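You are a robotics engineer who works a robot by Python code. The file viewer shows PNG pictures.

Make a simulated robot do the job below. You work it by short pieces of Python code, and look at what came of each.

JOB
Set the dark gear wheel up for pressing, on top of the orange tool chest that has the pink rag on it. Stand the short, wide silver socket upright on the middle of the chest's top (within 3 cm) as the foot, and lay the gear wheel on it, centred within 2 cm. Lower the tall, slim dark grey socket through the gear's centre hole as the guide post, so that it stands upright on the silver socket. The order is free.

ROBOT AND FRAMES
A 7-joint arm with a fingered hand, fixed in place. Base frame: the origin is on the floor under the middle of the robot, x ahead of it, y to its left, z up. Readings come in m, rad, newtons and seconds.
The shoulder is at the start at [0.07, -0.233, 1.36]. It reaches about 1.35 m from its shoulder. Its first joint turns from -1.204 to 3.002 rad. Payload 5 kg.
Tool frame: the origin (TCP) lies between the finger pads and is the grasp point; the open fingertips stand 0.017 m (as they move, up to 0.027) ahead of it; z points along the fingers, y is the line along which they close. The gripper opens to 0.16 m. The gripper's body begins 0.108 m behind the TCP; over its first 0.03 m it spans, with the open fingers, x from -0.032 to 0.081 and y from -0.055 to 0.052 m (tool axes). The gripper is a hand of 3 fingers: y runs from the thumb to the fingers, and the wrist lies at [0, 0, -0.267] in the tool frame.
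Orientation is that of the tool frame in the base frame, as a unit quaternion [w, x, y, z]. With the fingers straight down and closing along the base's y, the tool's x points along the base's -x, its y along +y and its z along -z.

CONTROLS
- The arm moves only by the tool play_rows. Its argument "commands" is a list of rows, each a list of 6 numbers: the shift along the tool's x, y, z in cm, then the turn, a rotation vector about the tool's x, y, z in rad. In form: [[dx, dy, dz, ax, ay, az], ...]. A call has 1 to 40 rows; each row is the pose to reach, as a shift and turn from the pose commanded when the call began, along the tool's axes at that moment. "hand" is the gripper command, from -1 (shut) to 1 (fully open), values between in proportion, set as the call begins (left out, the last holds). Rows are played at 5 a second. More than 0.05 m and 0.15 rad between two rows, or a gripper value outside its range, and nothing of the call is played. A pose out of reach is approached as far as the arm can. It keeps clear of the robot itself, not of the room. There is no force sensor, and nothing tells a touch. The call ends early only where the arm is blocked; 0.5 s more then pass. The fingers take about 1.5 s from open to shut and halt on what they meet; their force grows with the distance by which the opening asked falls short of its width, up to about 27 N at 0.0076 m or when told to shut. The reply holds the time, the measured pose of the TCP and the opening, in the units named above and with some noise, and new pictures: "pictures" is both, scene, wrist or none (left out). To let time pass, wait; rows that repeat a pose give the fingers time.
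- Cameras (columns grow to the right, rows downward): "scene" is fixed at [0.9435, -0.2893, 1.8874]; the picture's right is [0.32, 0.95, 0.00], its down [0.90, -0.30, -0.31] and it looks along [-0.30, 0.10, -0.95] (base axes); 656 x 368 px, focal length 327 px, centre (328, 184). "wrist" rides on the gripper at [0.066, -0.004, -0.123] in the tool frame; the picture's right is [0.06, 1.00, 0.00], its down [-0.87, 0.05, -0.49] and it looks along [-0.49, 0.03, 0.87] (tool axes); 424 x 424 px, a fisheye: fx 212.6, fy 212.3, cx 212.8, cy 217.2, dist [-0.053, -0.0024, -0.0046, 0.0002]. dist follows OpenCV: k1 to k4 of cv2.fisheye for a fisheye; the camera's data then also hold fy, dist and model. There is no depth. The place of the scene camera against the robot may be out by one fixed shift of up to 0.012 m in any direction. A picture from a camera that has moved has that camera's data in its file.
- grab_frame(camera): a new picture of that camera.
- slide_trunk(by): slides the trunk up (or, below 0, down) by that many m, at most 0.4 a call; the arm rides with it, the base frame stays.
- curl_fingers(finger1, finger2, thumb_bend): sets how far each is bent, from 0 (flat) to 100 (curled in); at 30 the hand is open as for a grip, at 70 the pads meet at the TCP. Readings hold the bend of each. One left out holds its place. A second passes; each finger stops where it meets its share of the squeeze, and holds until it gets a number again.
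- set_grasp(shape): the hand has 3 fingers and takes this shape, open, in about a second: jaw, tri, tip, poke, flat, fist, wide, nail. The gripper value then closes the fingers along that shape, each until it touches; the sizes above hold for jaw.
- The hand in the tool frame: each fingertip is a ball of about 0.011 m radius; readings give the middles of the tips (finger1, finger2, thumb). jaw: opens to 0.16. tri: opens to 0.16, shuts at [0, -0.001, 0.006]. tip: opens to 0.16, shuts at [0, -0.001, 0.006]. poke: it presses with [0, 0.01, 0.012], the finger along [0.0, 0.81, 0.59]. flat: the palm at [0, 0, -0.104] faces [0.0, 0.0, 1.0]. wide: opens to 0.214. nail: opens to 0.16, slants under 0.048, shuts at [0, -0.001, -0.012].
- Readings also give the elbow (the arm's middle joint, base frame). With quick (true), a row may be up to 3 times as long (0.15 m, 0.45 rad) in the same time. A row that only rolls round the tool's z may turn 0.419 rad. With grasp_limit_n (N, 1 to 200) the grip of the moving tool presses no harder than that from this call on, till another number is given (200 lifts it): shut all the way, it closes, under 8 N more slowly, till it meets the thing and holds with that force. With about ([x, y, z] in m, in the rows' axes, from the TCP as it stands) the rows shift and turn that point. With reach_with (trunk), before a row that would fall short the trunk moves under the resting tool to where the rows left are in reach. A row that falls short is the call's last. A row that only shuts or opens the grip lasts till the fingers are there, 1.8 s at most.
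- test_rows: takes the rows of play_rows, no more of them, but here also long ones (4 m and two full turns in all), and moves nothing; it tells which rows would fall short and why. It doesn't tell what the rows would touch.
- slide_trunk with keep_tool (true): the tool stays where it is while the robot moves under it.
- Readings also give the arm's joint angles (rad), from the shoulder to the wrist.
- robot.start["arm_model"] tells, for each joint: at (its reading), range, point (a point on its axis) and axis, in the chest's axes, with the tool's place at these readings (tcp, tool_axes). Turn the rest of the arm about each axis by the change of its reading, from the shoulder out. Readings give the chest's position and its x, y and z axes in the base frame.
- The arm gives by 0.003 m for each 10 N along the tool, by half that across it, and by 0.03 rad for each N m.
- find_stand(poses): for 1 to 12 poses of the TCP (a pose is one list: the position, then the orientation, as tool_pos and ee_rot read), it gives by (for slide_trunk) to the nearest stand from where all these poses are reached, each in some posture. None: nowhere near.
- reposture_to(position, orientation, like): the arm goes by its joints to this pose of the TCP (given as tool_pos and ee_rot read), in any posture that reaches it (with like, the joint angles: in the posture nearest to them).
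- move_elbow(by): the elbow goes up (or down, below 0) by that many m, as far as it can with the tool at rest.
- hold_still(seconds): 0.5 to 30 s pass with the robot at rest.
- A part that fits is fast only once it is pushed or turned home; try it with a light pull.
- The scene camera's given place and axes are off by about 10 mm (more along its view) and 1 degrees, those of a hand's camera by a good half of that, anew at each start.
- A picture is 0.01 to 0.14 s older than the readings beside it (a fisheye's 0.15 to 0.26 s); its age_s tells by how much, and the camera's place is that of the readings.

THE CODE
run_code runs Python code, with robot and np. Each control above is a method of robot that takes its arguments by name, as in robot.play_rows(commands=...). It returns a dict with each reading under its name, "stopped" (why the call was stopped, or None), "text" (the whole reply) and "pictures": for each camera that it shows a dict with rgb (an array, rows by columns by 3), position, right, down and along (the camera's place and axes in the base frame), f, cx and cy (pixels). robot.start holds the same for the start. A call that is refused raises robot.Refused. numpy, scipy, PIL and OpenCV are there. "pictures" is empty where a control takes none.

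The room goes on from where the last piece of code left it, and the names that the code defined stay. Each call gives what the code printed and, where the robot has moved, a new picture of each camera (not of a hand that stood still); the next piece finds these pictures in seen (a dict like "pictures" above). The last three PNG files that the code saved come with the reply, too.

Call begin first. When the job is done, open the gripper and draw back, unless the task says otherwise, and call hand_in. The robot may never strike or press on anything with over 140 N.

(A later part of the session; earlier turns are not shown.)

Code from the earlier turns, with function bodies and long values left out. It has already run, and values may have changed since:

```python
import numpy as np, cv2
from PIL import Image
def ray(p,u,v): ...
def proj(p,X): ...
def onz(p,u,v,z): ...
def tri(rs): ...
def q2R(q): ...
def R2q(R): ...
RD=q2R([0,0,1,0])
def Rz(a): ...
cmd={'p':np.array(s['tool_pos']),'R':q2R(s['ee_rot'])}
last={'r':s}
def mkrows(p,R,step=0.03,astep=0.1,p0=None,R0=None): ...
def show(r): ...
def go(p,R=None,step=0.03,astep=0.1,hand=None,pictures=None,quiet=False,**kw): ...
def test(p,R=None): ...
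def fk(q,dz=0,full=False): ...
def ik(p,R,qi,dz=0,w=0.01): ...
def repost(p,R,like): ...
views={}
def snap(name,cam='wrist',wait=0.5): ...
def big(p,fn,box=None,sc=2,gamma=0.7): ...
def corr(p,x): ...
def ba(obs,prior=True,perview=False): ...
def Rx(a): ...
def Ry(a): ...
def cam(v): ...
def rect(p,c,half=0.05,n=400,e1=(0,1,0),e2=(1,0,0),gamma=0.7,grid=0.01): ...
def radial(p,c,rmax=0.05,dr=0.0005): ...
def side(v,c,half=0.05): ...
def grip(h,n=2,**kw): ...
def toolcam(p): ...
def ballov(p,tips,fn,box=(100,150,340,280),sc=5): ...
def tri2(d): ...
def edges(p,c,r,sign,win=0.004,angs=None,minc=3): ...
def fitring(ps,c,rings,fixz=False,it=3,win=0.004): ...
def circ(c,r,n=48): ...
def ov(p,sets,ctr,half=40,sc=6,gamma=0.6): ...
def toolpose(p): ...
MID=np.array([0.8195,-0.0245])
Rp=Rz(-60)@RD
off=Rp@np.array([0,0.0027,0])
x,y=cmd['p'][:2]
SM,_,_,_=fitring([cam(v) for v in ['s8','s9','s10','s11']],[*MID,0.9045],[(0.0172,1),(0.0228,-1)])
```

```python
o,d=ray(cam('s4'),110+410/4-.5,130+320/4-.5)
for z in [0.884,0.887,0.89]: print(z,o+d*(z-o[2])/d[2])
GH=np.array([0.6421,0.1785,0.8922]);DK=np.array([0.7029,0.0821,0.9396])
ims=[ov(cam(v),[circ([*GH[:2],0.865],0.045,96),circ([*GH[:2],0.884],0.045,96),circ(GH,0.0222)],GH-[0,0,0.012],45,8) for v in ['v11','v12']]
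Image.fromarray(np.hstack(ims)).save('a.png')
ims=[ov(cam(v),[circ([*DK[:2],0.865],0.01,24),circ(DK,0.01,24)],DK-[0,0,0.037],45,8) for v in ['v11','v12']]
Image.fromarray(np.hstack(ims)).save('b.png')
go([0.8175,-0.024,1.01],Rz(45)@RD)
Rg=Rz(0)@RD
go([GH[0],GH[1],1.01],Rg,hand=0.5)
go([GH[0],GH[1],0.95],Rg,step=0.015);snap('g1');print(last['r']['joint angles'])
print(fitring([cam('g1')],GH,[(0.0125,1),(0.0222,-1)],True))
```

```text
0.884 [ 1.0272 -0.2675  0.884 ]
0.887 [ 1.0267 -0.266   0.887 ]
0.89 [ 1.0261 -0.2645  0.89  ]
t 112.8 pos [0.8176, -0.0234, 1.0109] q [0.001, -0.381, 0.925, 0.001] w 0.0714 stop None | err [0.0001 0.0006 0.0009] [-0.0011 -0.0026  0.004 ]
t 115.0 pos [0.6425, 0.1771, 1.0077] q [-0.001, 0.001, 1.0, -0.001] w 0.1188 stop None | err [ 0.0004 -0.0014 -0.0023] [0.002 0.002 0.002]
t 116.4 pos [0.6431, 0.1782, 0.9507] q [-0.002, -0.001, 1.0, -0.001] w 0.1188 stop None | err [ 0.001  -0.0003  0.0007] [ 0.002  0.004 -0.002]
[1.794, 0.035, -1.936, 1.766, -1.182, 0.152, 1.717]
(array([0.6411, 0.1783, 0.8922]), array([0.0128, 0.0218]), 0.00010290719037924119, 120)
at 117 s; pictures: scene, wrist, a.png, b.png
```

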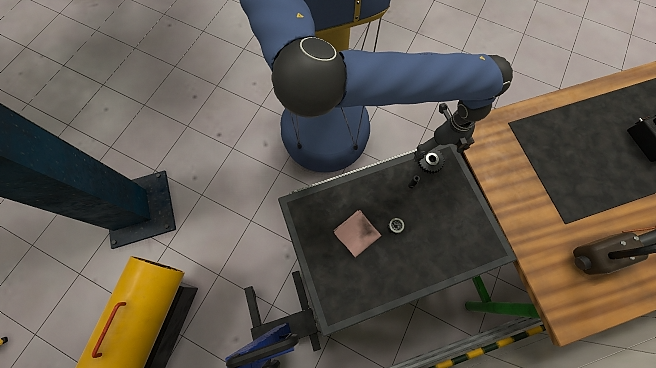

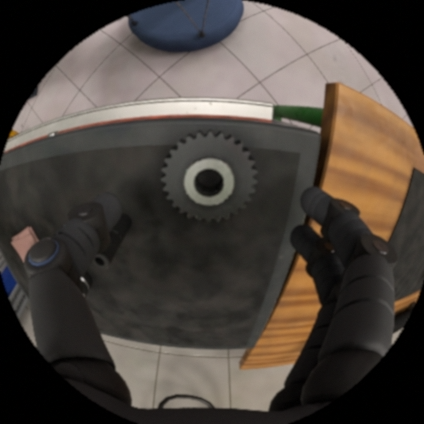

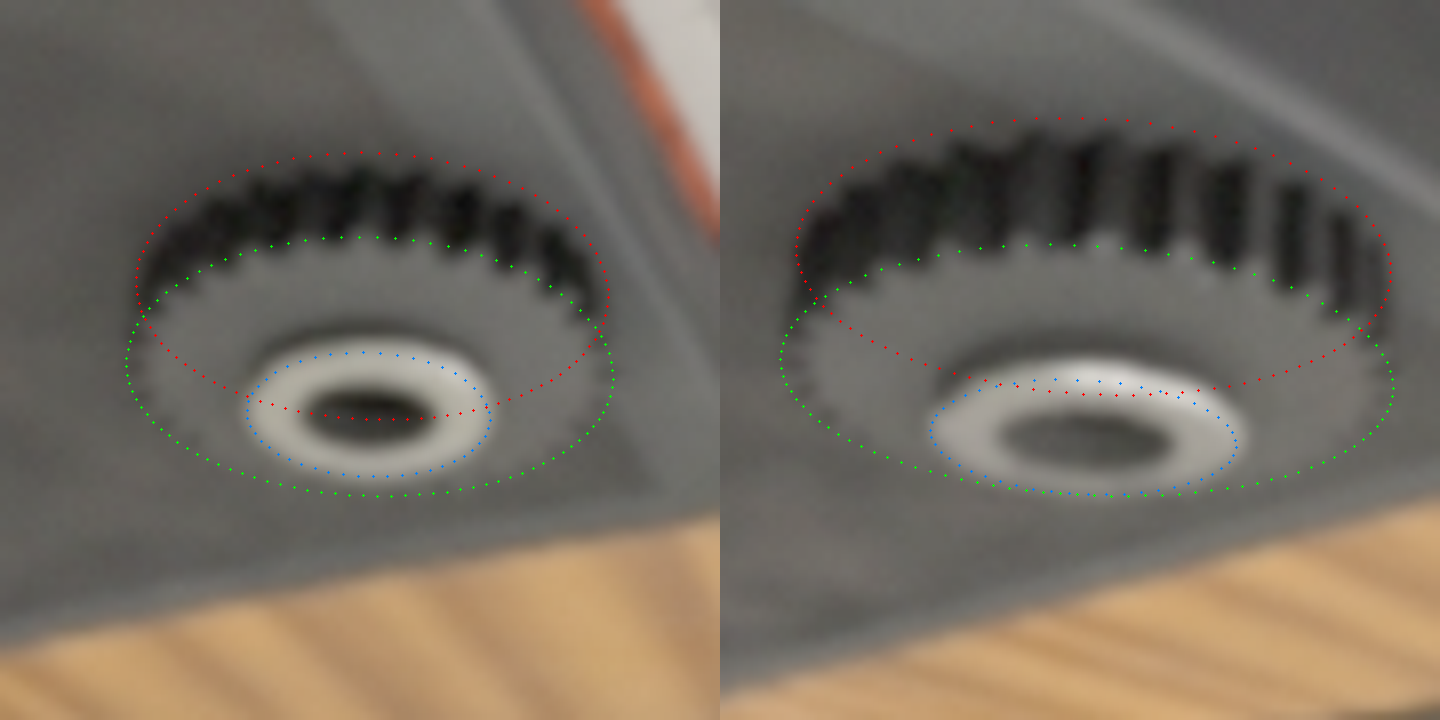

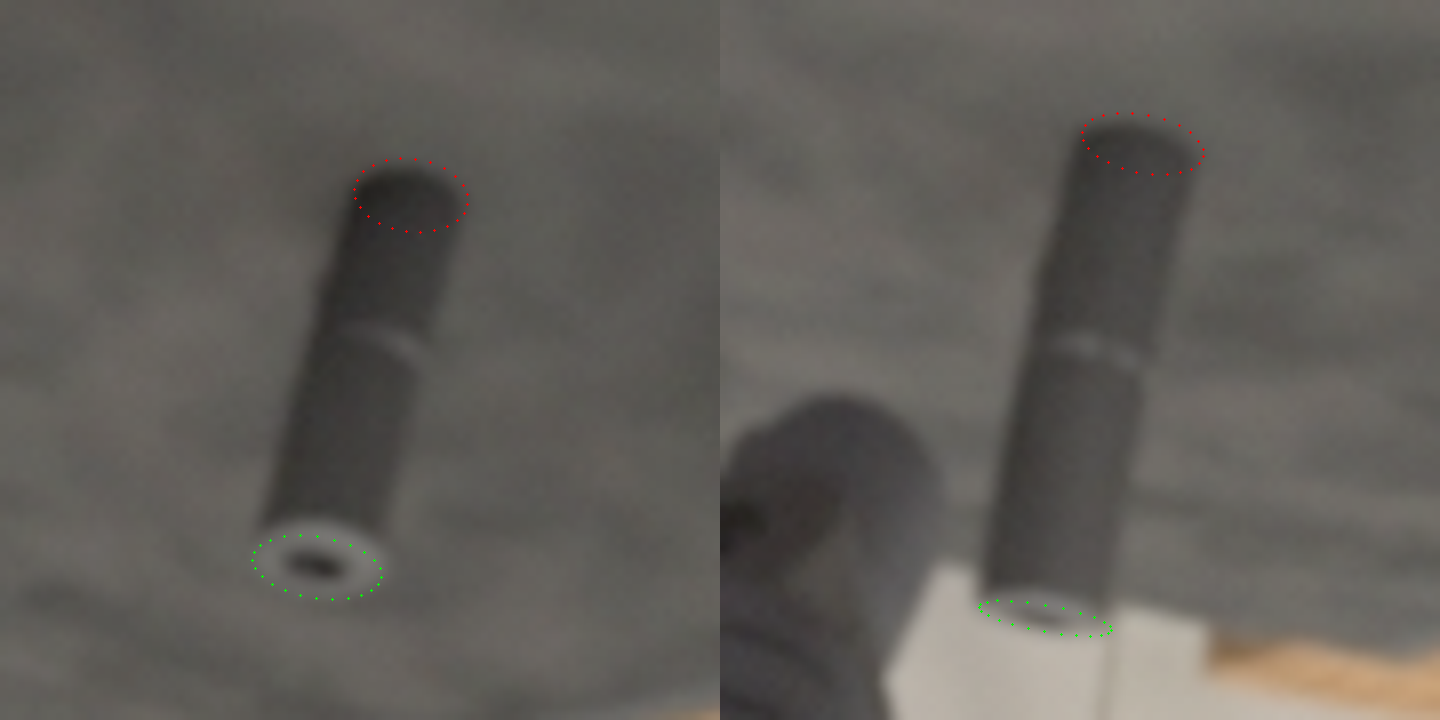

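```python
gx,gy=0.6417,0.1780
go([gx,gy,0.91],step=0.012);
go([gx,gy,0.89],step=0.007);snap('g2')
print(fitring([cam('g2')],GH,[(0.0125,1),(0.0222,-1)],True))
go([gx,gy,0.8835],step=0.003);snap('g3')
print(fitring([cam('g3')],GH,[(0.0125,1),(0.0222,-1)],True),toolpose(views['g3'])[0])
big(views['g3'],'a.png',(60,120,370,300),4)
```

```text
t 118.0 pos [0.6428, 0.1789, 0.9106] q [-0.004, -0.001, 1.0, 0.0] w 0.1188 stop None | err [0.0011 0.0009 0.0006] [ 0.     0.008 -0.002]
t 119.2 pos [0.6414, 0.1784, 0.8904] q [-0.002, -0.001, 1.0, -0.001] w 0.1188 stop None | err [-0.0003  0.0004  0.0004] [ 0.002  0.004 -0.002]
(array([0.6427, 0.1783, 0.8922]), array([0.0132, 0.0223]), 0.00010064581689178762, 120)
t 120.6 pos [0.6418, 0.1781, 0.8824] q [-0.002, -0.001, 1.0, -0.001] w 0.1188 stop None | err [ 0.0001  0.0001 -0.0011] [ 0.002  0.004 -0.002]
(array([0.6418, 0.1778, 0.8922]), array([0.0131, 0.0221]), 7.798448902921352e-05, 120) [0.6407 0.1782 0.8839]
at 121 s; pictures: scene, wrist, a.png
```

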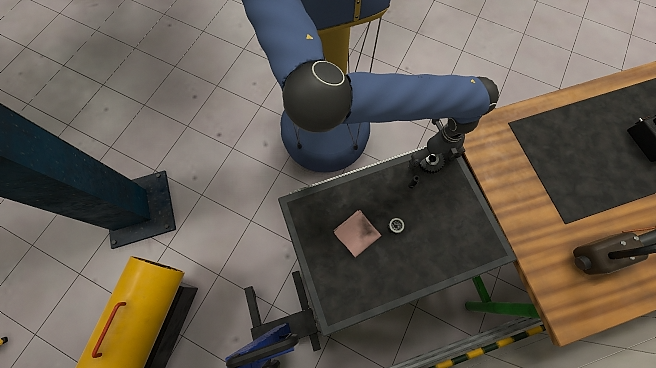

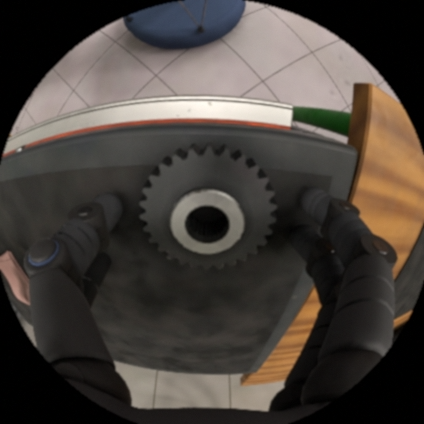

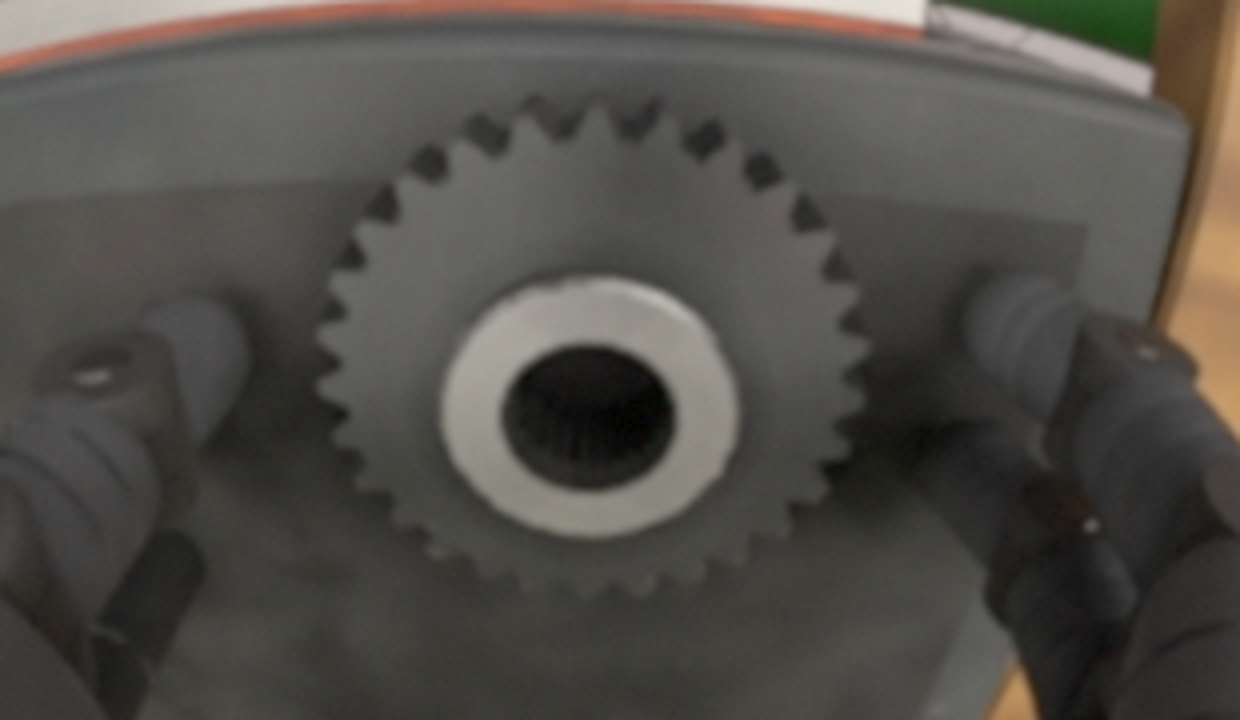

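```python
def inhand(v,c0,rings):
    p=views[v];tp_,R_=toolpose(p)
    c,Rr,e,n=fitring([cam(v)],tp_+R_@np.array(c0),rings,True);print(v,'tcp',tp_,'world',c,'in tool',R_.T@(c-tp_),Rr,round(e,5),n);return c
HR=[(0.013,1),(0.0222,-1)]
grip(0.22)
grip(-1,5,grasp_limit_n=27);snap('g4');inhand('g4',[0,0,-0.009],HR)
go([gx,gy,0.895],step=0.004);snap('g5');inhand('g5',[0,0,-0.009],HR)
print(last['r']['fingertips'])
big(views['g4'],'a.png',(60,120,370,300),4);big(views['g5'],'b.png',(60,120,370,300),4)
```

```text
hand 0.22 w 0.0968 bend [46.0, 46.0, 45.0] tips [[0.0154, 0.0579, 0.0057], [-0.0156, 0.0584, 0.006], [-0.0004, -0.0602, 0.0047]] pos [0.6418, 0.1782, 0.8826] None
hand -1 w 0.0797 bend [51.0, 51.0, 49.0] tips [[0.0159, 0.0478, 0.0061], [-0.0146, 0.0501, 0.0055], [-0.0003, -0.0543, 0.0053]] pos [0.6418, 0.1782, 0.8821] None
g4 tcp [0.6408 0.1782 0.8834] world [0.6417 0.1777 0.8924] in tool [-0.0009 -0.0005 -0.009 ] [0.0131 0.022 ] 8e-05 120
t 126.4 pos [0.6413, 0.1775, 0.8955] q [-0.002, -0.001, 1.0, -0.001] w 0.0797 stop None | err [-0.0004 -0.0005  0.0005] [ 0.002  0.004 -0.002]
g5 tcp [0.6408 0.1789 0.896 ] world [0.6416 0.1784 0.905 ] in tool [-0.0008 -0.0005 -0.009 ] [0.013  0.0219] 9e-05 120
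[[0.0159, 0.0478, 0.0061], [-0.0146, 0.0501, 0.0055], [-0.0003, -0.0543, 0.0053]]
at 127 s; pictures: scene, wrist, a.png, b.png
```

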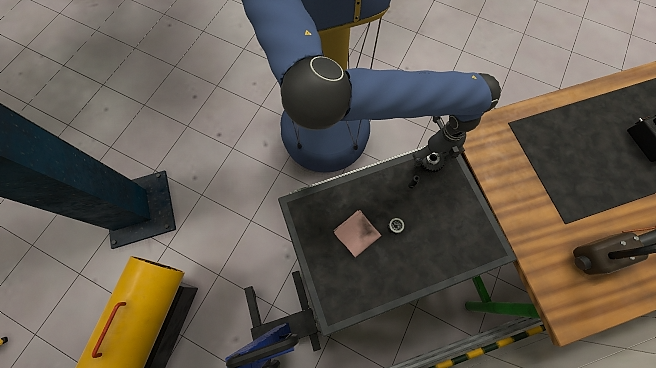

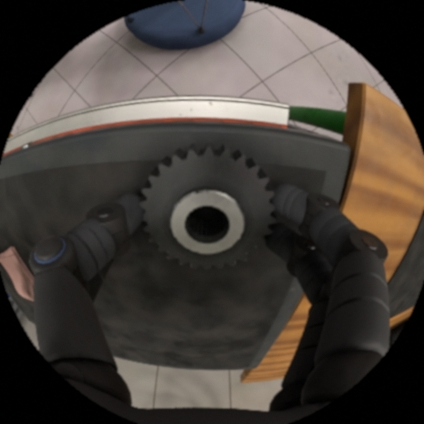

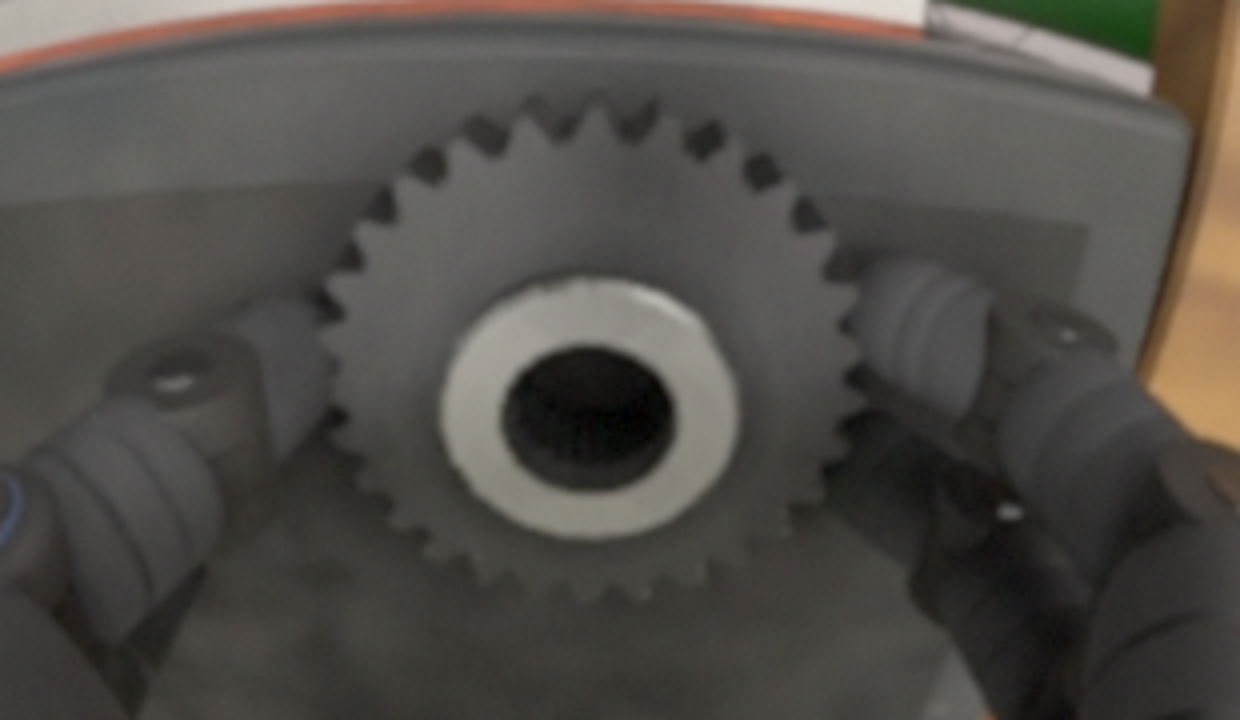

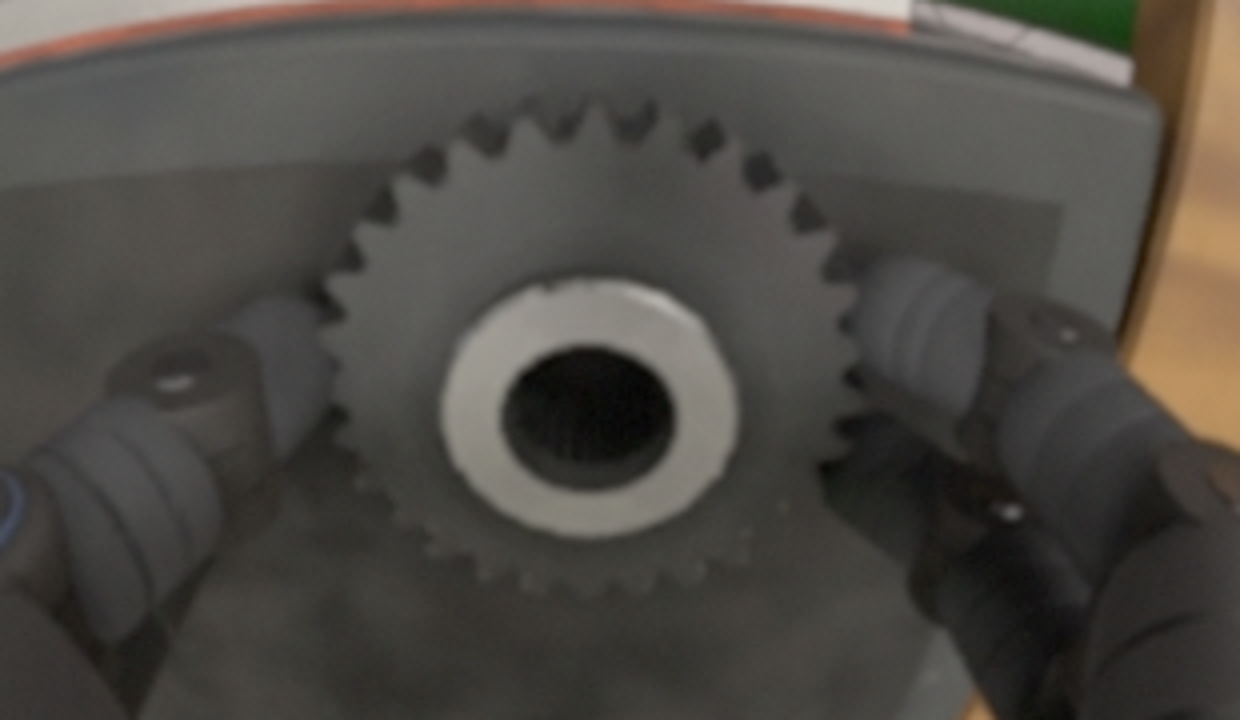

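```python
go([gx,gy,0.975],step=0.012)
go([0.80,0.15,0.975],step=0.02)
tg=np.array([SM[0],SM[1]])-(Rg@np.array([-0.0008,-0.0005,0]))[:2]
go([tg[0],tg[1],0.975],step=0.02)
go([tg[0],tg[1],0.94],step=0.01);snap('g6');c=inhand('g6',[0,0,-0.009],HR);print(c[:2]-SM[:2],last['r']['fingertips'])
big(views['g6'],'a.png',(60,120,370,300),4)
```

```text
t 128.8 pos [0.642, 0.1776, 0.9753] q [-0.002, -0.001, 1.0, 0.0] w 0.0797 stop None | err [ 0.0003 -0.0004  0.0003] [ 0.     0.004 -0.002]
t 131.0 pos [0.8012, 0.151, 0.9753] q [-0.002, -0.001, 1.0, 0.002] w 0.0797 stop None | err [0.0012 0.001  0.0003] [-0.004  0.004 -0.002]
t 133.2 pos [0.8157, -0.0217, 0.9741] q [-0.001, -0.002, 1.0, 0.001] w 0.0798 stop None | err [-0.0017  0.0013 -0.0009] [-0.002  0.002 -0.004]
t 134.4 pos [0.8158, -0.0239, 0.9391] q [-0.001, 0.0, 1.0, 0.0] w 0.0798 stop None | err [-0.0016 -0.0009 -0.0009] [0.    0.002 0.   ]
g6 tcp [ 0.8162 -0.0236  0.9406] world [ 0.8169 -0.0241  0.9496] in tool [-0.0007 -0.0005 -0.009 ] [0.0131 0.022 ] 0.00011 120
[-0.0013 -0.0006] [[0.0159, 0.0478, 0.0061], [-0.0146, 0.0501, 0.0055], [-0.0003, -0.0543, 0.0053]]
at 135 s; pictures: scene, wrist, a.png
```

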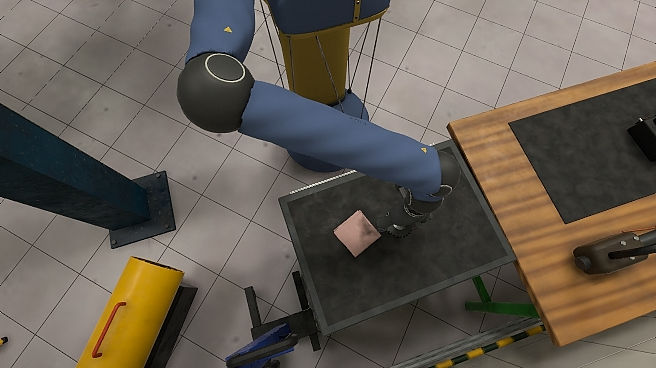

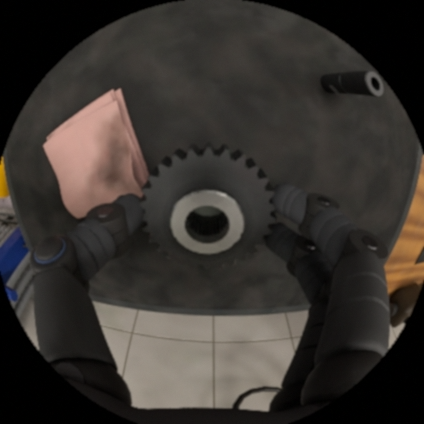

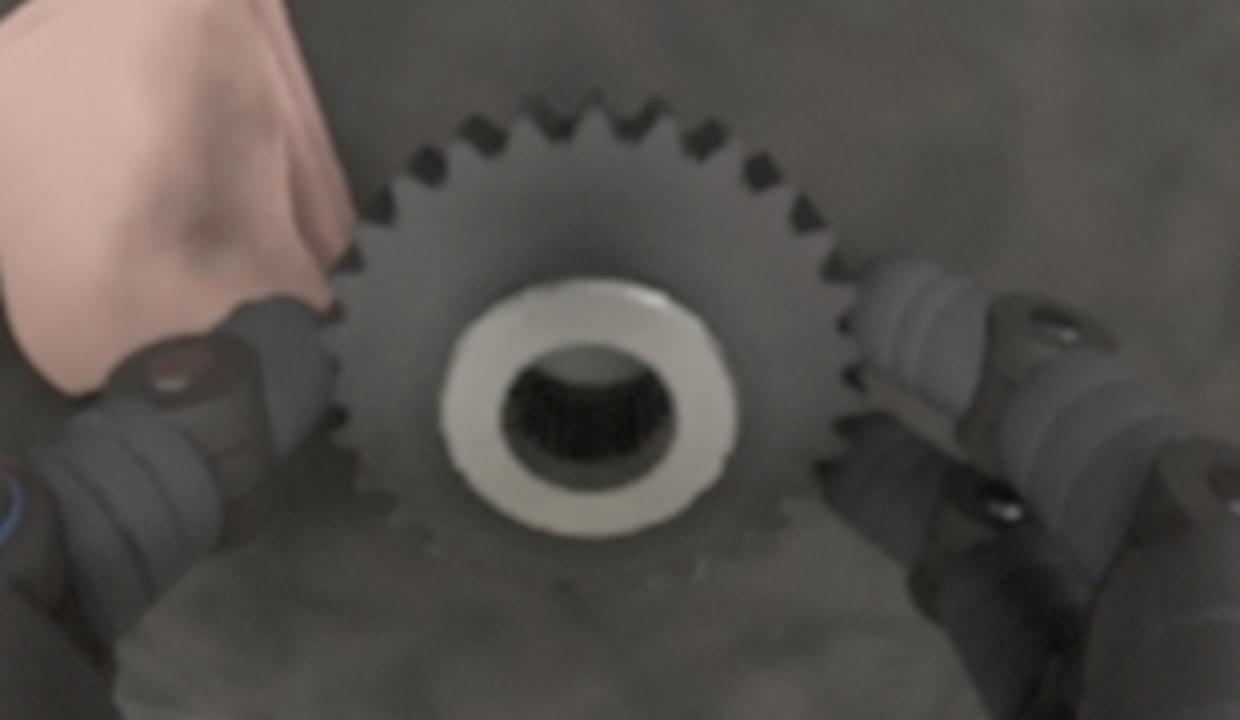

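```python
tg=tg+[0.0008,0.0003]
go([tg[0],tg[1],0.928],step=0.005)
go([tg[0],tg[1],0.924],step=0.003);snap('g7');c=inhand('g7',[0,0,-0.009],HR);print(c[:2]-SM[:2])
go([tg[0],tg[1],0.9208],step=0.002);snap('g8');c=inhand('g8',[0,0,-0.009],HR);print(c[:2]-SM[:2])
big(views['g8'],'a.png',(60,120,370,300),4)
```

```text
t 135.9 pos [0.8184, -0.0235, 0.9272] q [-0.001, 0.0, 1.0, 0.0] w 0.0798 stop None | err [ 0.0002 -0.0008 -0.0008] [0.    0.002 0.   ]
t 136.8 pos [0.8176, -0.022, 0.9224] q [-0.001, 0.0, 1.0, 0.0] w 0.0798 stop None | err [-0.0006  0.0007 -0.0016] [0.    0.002 0.   ]
g7 tcp [ 0.818  -0.0233  0.9242] world [ 0.8187 -0.0238  0.9332] in tool [-0.0007 -0.0005 -0.009 ] [0.0131 0.022 ] 0.00012 120
[ 0.0005 -0.0004]
t 138.1 pos [0.8196, -0.0217, 0.9224] q [0.0, -0.001, 1.0, 0.0] w 0.0798 stop None | err [0.0014 0.001  0.0016] [ 0.     0.    -0.002]
g8 tcp [ 0.8185 -0.0217  0.9218] world [ 0.8194 -0.0221  0.9308] in tool [-0.0009 -0.0005 -0.009 ] [0.0131 0.022 ] 9e-05 120
[0.0012 0.0013]
at 139 s; pictures: scene, wrist, a.png
```

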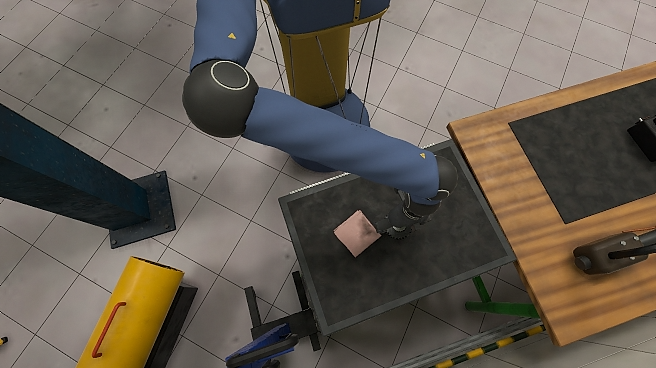

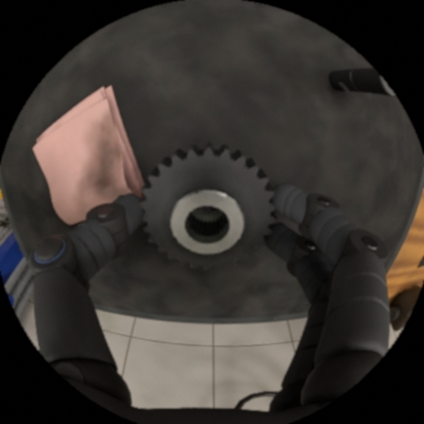

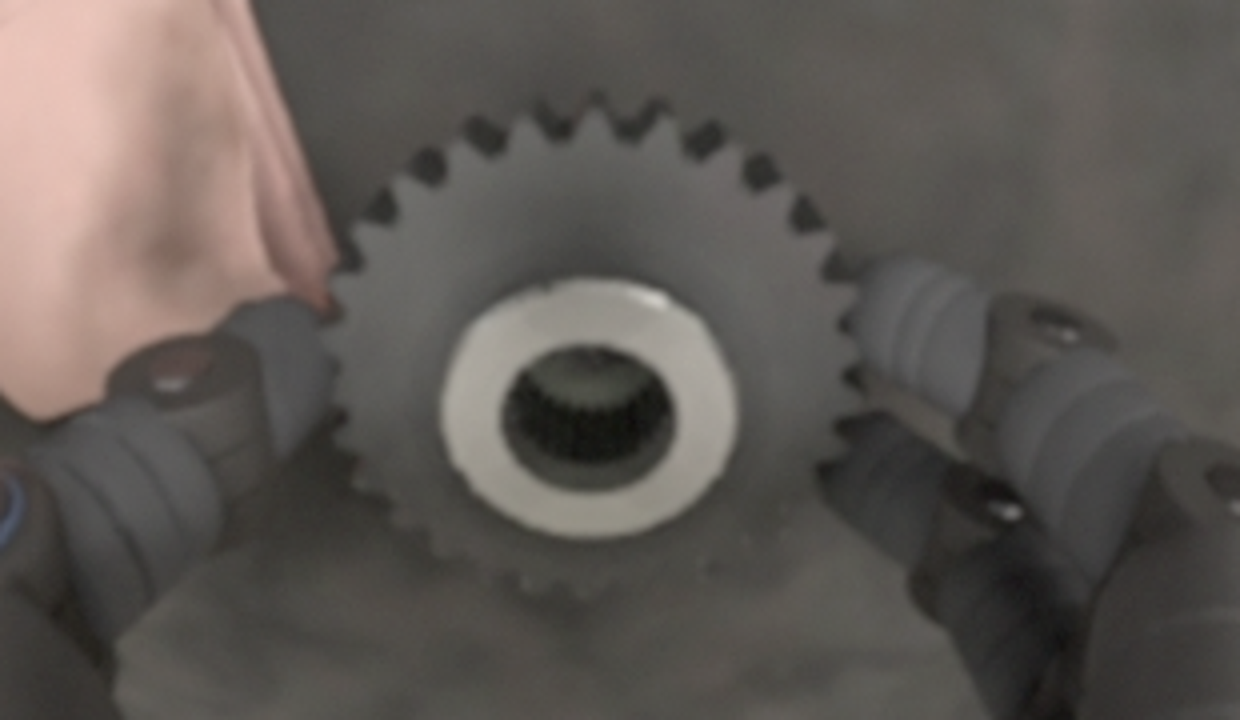

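```python
grip(0.03,3);grip(0.15,2);grip(0.4,2);snap('g9');inhand('g9',[0,0,-0.009],HR)
go([tg[0],tg[1],0.975],step=0.012);snap('g10')
go([0.8185+0.064,-0.02,0.985],step=0.02);snap('g11')
for v in ['g9','g10','g11']: print(v,fitring([cam(v)],[*SM[:2],0.931],HR,True))
GM,_,_,_=fitring([cam(v) for v in ['g9','g10','g11']],[*SM[:2],0.931],HR);print(GM)
Image.fromarray(np.hstack([rect(cam('g11'),GM,0.05,500,gamma=0.5,grid=0.005),rect(cam('g11'),[*GM[:2],0.886],0.025,500,gamma=0.5,grid=0.005)])).save('a.png')
```

```text
hand 0.03 w 0.084 bend [50.0, 49.0, 48.0] tips [[0.0153, 0.0506, 0.0055], [-0.0153, 0.0514, 0.0064], [-0.0001, -0.0555, 0.0049]] pos [0.8186, -0.0231, 0.9204] None
hand 0.15 w 0.0939 bend [47.0, 47.0, 47.0] tips [[0.0153, 0.0569, 0.0061], [-0.0149, 0.0567, 0.0056], [0.0003, -0.0576, 0.005]] pos [0.8176, -0.0216, 0.9204] None
hand 0.4 w 0.1086 bend [42.0, 42.0, 43.0] tips [[0.0144, 0.0672, 0.0064], [-0.0146, 0.0655, 0.0068], [-0.0005, -0.068, 0.0054]] pos [0.8177, -0.0216, 0.9204] None
g9 tcp [ 0.8182 -0.0231  0.9208] world [ 0.8203 -0.0234  0.9298] in tool [-0.0021 -0.0002 -0.009 ] [0.0133 0.0224] 0.00013 120
t 143.3 pos [0.8198, -0.0229, 0.9735] q [-0.001, -0.001, 1.0, 0.0] w 0.1086 stop None | err [ 0.0016 -0.0002 -0.0015] [ 0.     0.002 -0.002]
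t 145.0 pos [0.8816, -0.0205, 0.9845] q [-0.003, -0.001, 1.0, 0.0] w 0.1086 stop None | err [-0.0009 -0.0005 -0.0005] [ 0.     0.006 -0.002]
g9 (array([ 0.8195, -0.0234,  0.931 ]), array([0.0131, 0.0221]), 0.00012526841727884212, 120)
g10 (array([ 0.8192, -0.0236,  0.931 ]), array([0.0129, 0.022 ]), 0.00011078165807068725, 120)
g11 (array([ 0.819 , -0.0231,  0.931 ]), array([0.013 , 0.0218]), 6.009448936585872e-05, 120)
[ 0.8189 -0.0234  0.9319]
at 146 s; pictures: scene, wrist, a.png
```

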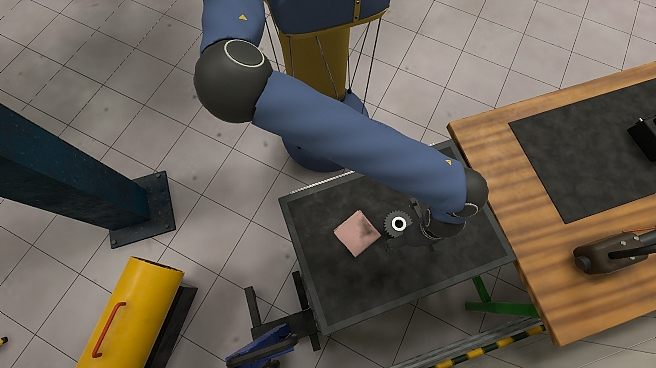

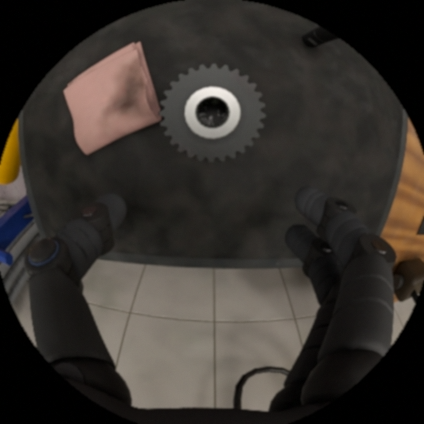

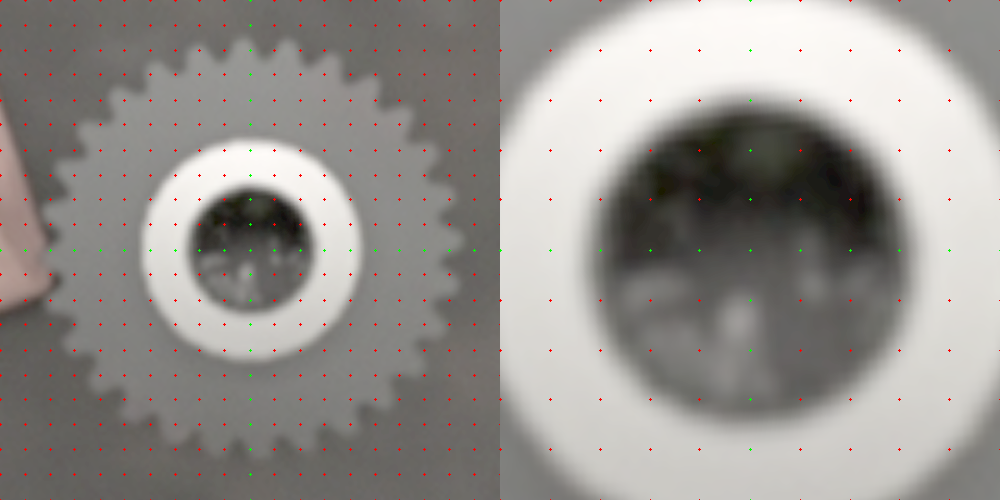

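```python
go([0.80,0.05,1.01],step=0.02)
r=robot.set_grasp(shape='tri');print(r['fingertips'])
for h in [-0.4,-0.7,-0.8,-1]: grip(h,grasp_limit_n=10)
r=robot.set_grasp(shape='jaw');print(r['fingertips'])
grip(-0.3)
```

```text
t 147.2 pos [0.7991, 0.0489, 1.0106] q [0.0, -0.001, 1.0, 0.0] w 0.1086 stop None | err [-0.0009 -0.0011  0.0006] [ 0.     0.    -0.002]
[[0.015, 0.0901, 0.0055], [-0.0151, 0.0882, 0.0062], [0.0003, -0.0919, 0.0048]]
hand -0.4 w 0.0493 bend [58.0, 58.0, 58.0] tips [[0.0149, 0.0339, 0.0058], [-0.0146, 0.0344, 0.0061], [-0.0004, -0.0358, 0.0041]] pos [0.7992, 0.0487, 1.0104] None
hand -0.7 w 0.0238 bend [64.0, 64.0, 64.0] tips [[0.0147, 0.0227, 0.0056], [-0.0155, 0.0228, 0.0054], [0.0001, -0.0228, 0.0039]] pos [0.7992, 0.0487, 1.0103] None
hand -0.8 w 0.0172 bend [66.0, 66.0, 65.0] tips [[0.015, 0.0192, 0.0057], [-0.0155, 0.0188, 0.008], [0.0006, -0.0198, 0.0044]] pos [0.7992, 0.0487, 1.0103] None
hand -1 w 0.0 bend [72.0, 72.0, 71.0] tips [[0.0149, 0.0048, 0.005], [-0.0153, 0.0043, 0.0049], [-0.0002, -0.0068, 0.0033]] pos [0.7992, 0.0487, 1.0104] None
[[0.0149, 0.0869, 0.0084], [-0.0153, 0.0824, 0.0097], [-0.0003, -0.086, 0.0075]]
hand -0.3 w 0.057 bend [56.0, 56.0, 55.0] tips [[0.0153, 0.0385, 0.0057], [-0.0152, 0.0383, 0.0056], [0.0003, -0.0407, 0.0049]] pos [0.7992, 0.0487, 1.0104] None
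at 159 s; pictures: scene, wrist
```

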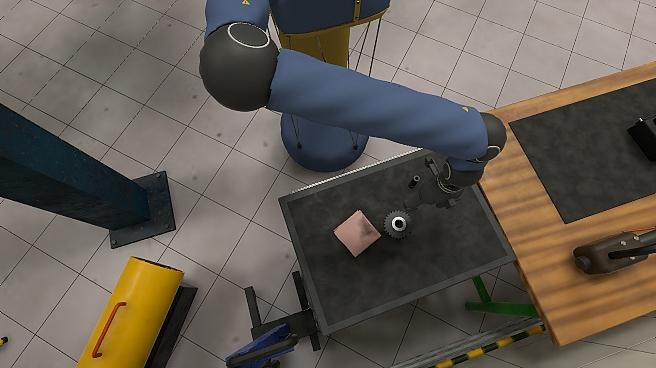

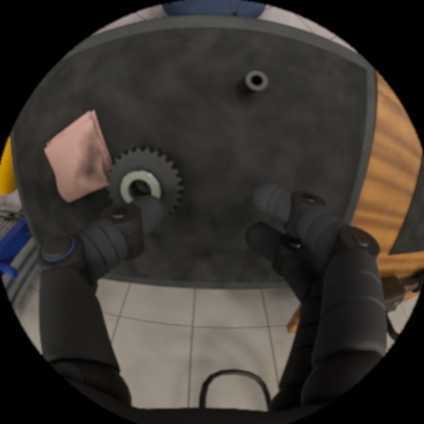

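```python
DR=[(0.0047,1),(0.0099,-1)]
dp=DK[:2]-Rg[:2,1]*0.004
go([dp[0],dp[1],1.0],step=0.02)
go([dp[0],dp[1],0.97],step=0.012);snap('d1')
print(fitring([cam('d1')],DK,DR,True,win=0.0025))
go([dp[0],dp[1],0.934],step=0.008);snap('d2')
print(fitring([cam('d2')],DK,DR,True,win=0.0025),toolpose(views['d2'])[0])
big(views['d2'],'a.png',(130,140,300,270),6)
```

```text
t 160.3 pos [0.703, 0.078, 1.0009] q [0.0, -0.001, 1.0, 0.0] w 0.0567 stop None | err [ 0.0001 -0.0001  0.0009] [ 0.     0.    -0.002]
t 161.3 pos [0.7025, 0.0808, 0.9706] q [-0.001, -0.001, 1.0, 0.0] w 0.0567 stop None | err [-0.0004  0.0027  0.0006] [ 0.     0.002 -0.002]
(array([0.7034, 0.0819, 0.9396]), array([0.005 , 0.0095]), 0.00012571180842101516, 120)
t 163.2 pos [0.7028, 0.0788, 0.9344] q [-0.001, -0.001, 1.0, 0.0] w 0.0567 stop None | err [-0.0001  0.0007  0.0004] [ 0.     0.002 -0.002]
(array([0.7028, 0.0826, 0.9396]), array([0.0051, 0.0097]), 0.00014100777070679207, 115) [0.703  0.0788 0.9342]
at 164 s; pictures: scene, wrist, a.png
```

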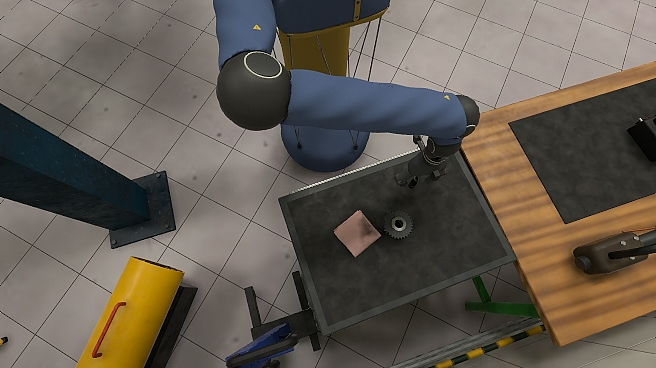

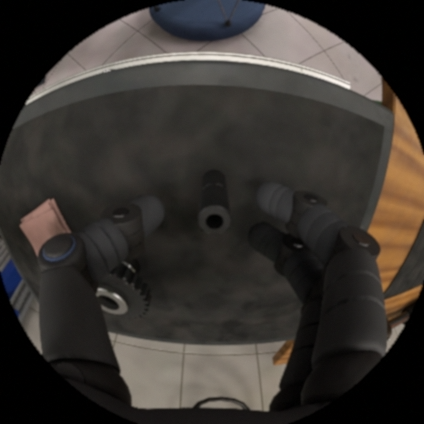

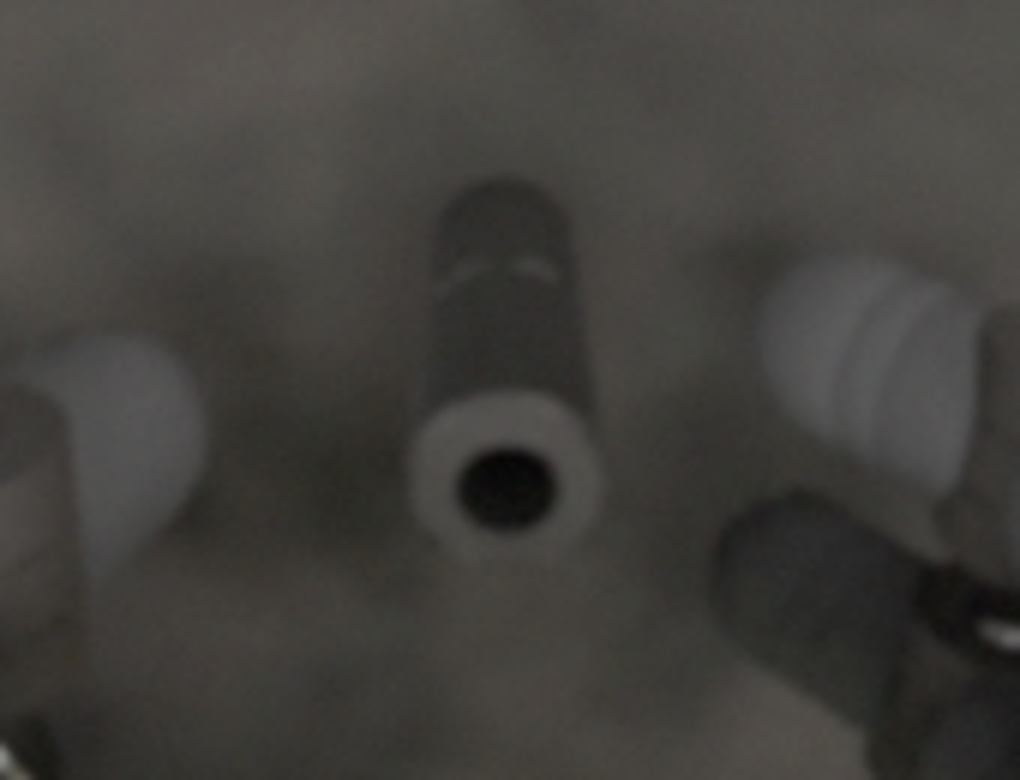

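```python
grip(-0.6,grasp_limit_n=6);grip(-0.74);snap('d3')
print(fitring([cam('d3')],DK,DR,True,win=0.0025),toolpose(views['d3'])[0])
big(views['d3'],'a.png',(150,150,280,260),8,0.55)
```

```text
hand -0.6 w 0.0314 bend [62.0, 62.0, 62.0] tips [[0.0148, 0.0264, 0.0057], [-0.0149, 0.0275, 0.006], [-0.0011, -0.0283, 0.0054]] pos [0.7027, 0.0786, 0.9345] None
hand -0.74 w 0.0209 bend [65.0, 65.0, 65.0] tips [[0.015, 0.0197, 0.0061], [-0.0146, 0.0211, 0.0055], [-0.0004, -0.0211, 0.0055]] pos [0.7027, 0.0786, 0.9345] None
(array([0.7027, 0.0827, 0.9396]), array([0.0051, 0.0098]), 0.00014058115767666413, 109) [0.7029 0.0788 0.9342]
at 167 s; pictures: scene, wrist, a.png
```

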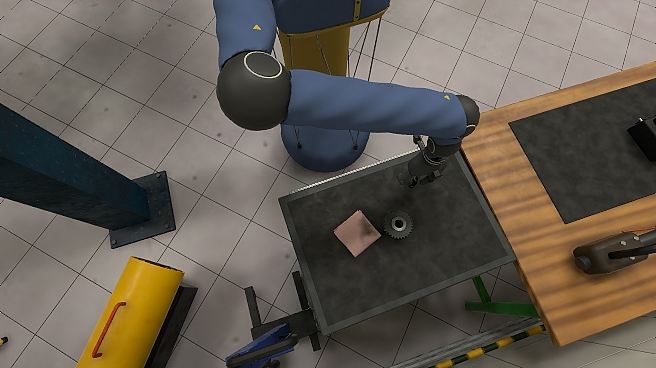

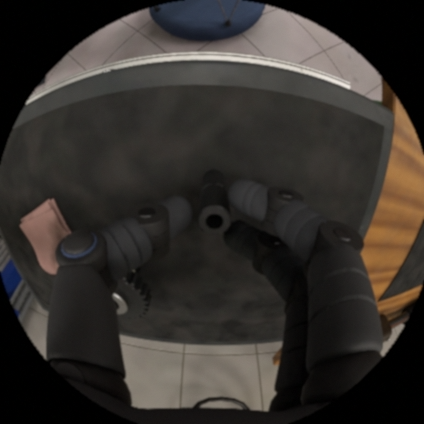

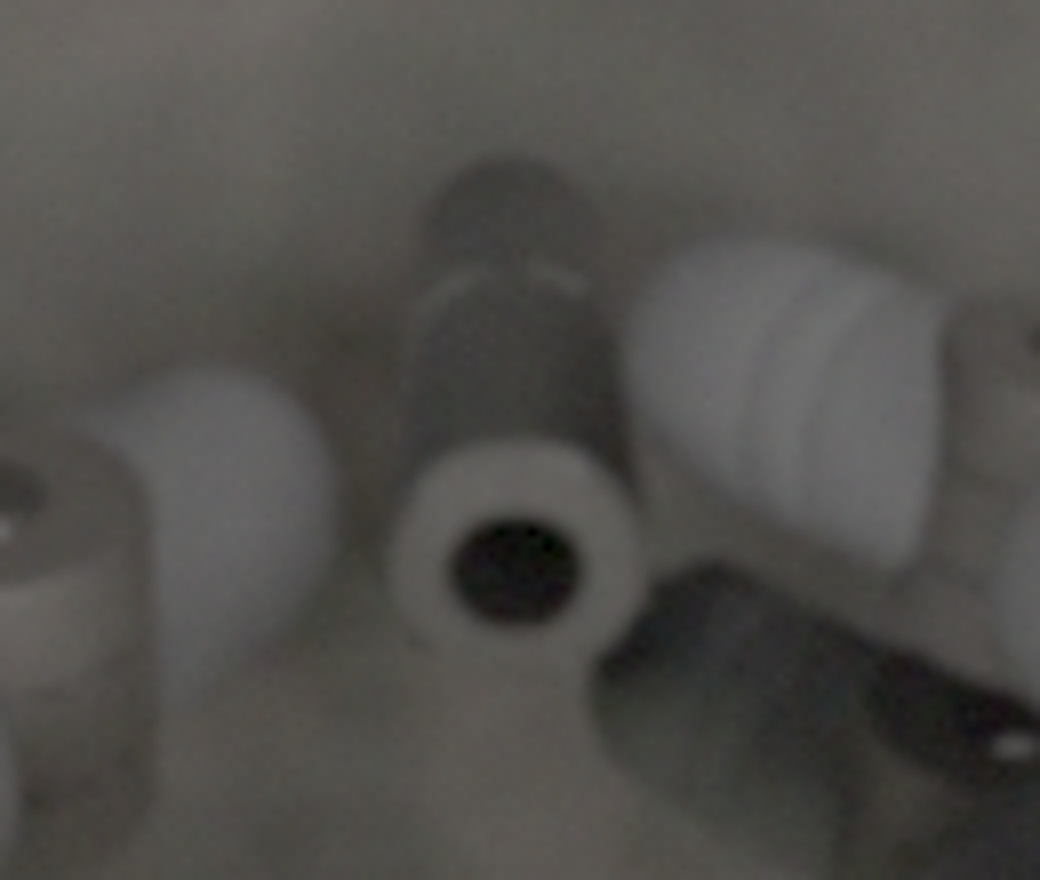

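```python
grip(-1,6,grasp_limit_n=6);snap('d4')
print(fitring([cam('d4')],DK,DR,True,win=0.0025),toolpose(views['d4'])[0])
big(views['d4'],'a.png',(150,150,280,260),8,0.55)
```

```text
hand -1 w 0.0096 bend [67.0, 67.0, 68.0] tips [[0.0148, 0.016, 0.0067], [-0.0152, 0.0159, 0.006], [-0.0005, -0.0163, 0.0053]] pos [0.7027, 0.0786, 0.9345] None
(array([0.7032, 0.0841, 0.9396]), array([0.0051, 0.0095]), 0.00012648007750549377, 114) [0.7029 0.0788 0.9342]
at 169 s; pictures: scene, wrist, a.png
```

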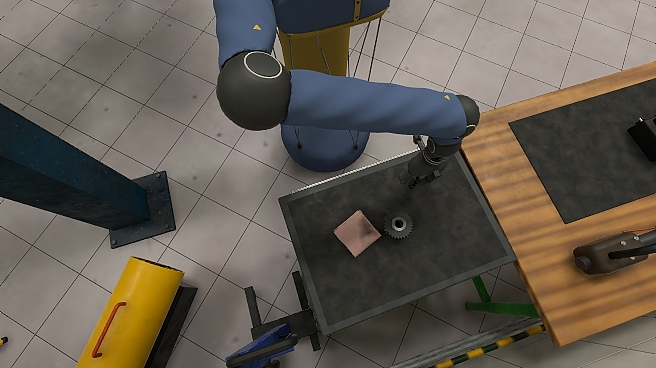

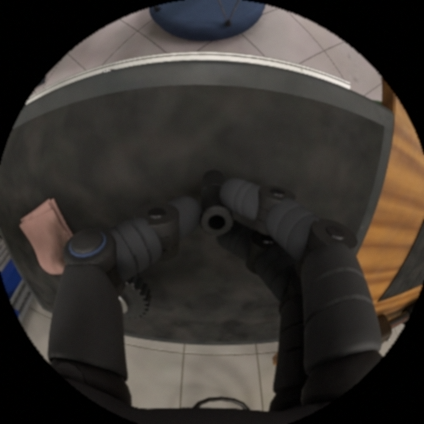

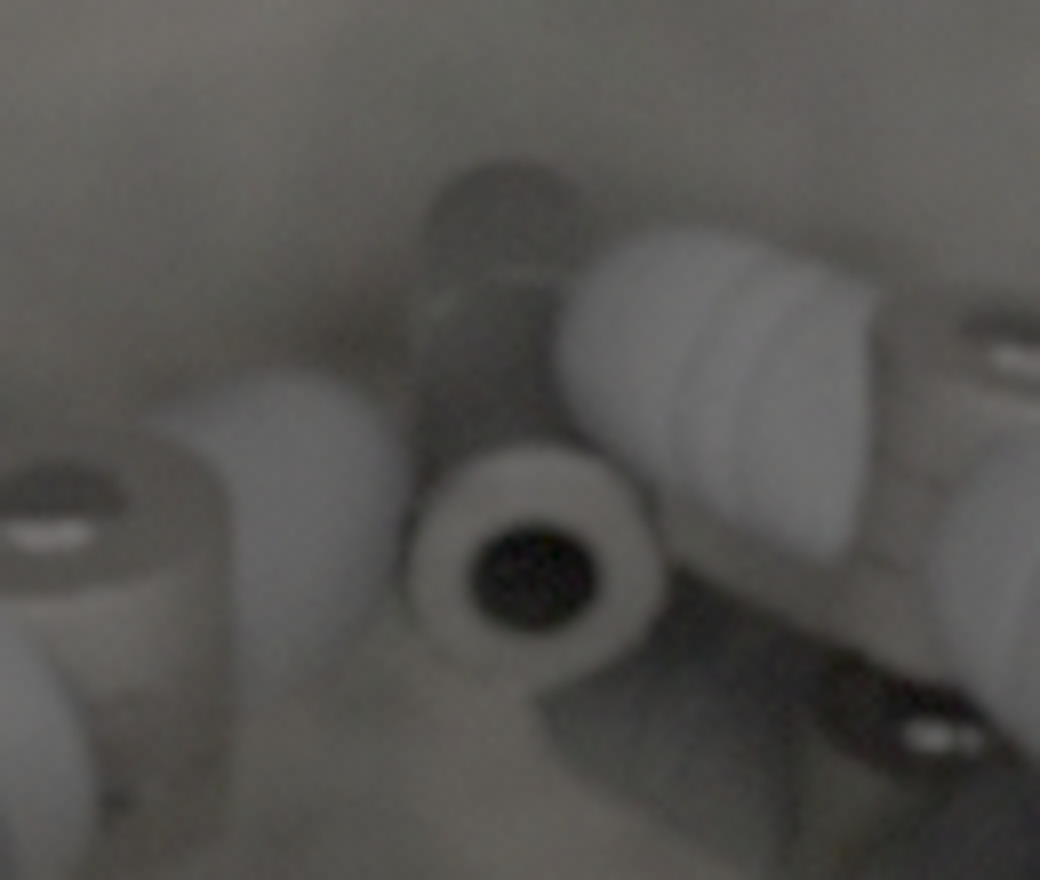

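```python
grip(-1,3,grasp_limit_n=10);snap('d5')
go([dp[0],dp[1],0.95],step=0.005);snap('d6')
inhand('d5',[0,0.005,-0.0055],DR)
print(last['r']['fingertips'])
def zoom(v,box=(150,150,280,260),sc=5,gamma=0.55):
    p=views[v];a=(255*(p['rgb']/255.)**gamma).astype(np.uint8);return np.array(Image.fromarray(a).crop(box).resize(((box[2]-box[0])*sc,(box[3]-box[1])*sc),Image.BICUBIC))
Image.fromarray(np.hstack([zoom('d5'),zoom('d6')])).save('a.png')
```

```text
hand -1 w 0.0098 bend [68.0, 68.0, 68.0] tips [[0.0146, 0.0144, 0.0068], [-0.0152, 0.0159, 0.006], [-0.0005, -0.0163, 0.0053]] pos [0.7027, 0.0787, 0.9343] None
t 171.8 pos [0.7039, 0.0769, 0.9491] q [-0.001, -0.001, 1.0, 0.0] w 0.0095 stop None | err [ 0.001  -0.0012 -0.0009] [ 0.     0.002 -0.002]
d5 tcp [0.7029 0.0788 0.934 ] world [0.7033 0.0838 0.9395] in tool [-0.0004  0.005  -0.0055] [0.0051 0.0096] 0.0001 115
[[0.0146, 0.0144, 0.0068], [-0.015, 0.015, 0.006], [0.0005, -0.0154, 0.0051]]
at 172 s; pictures: scene, wrist, a.png
```

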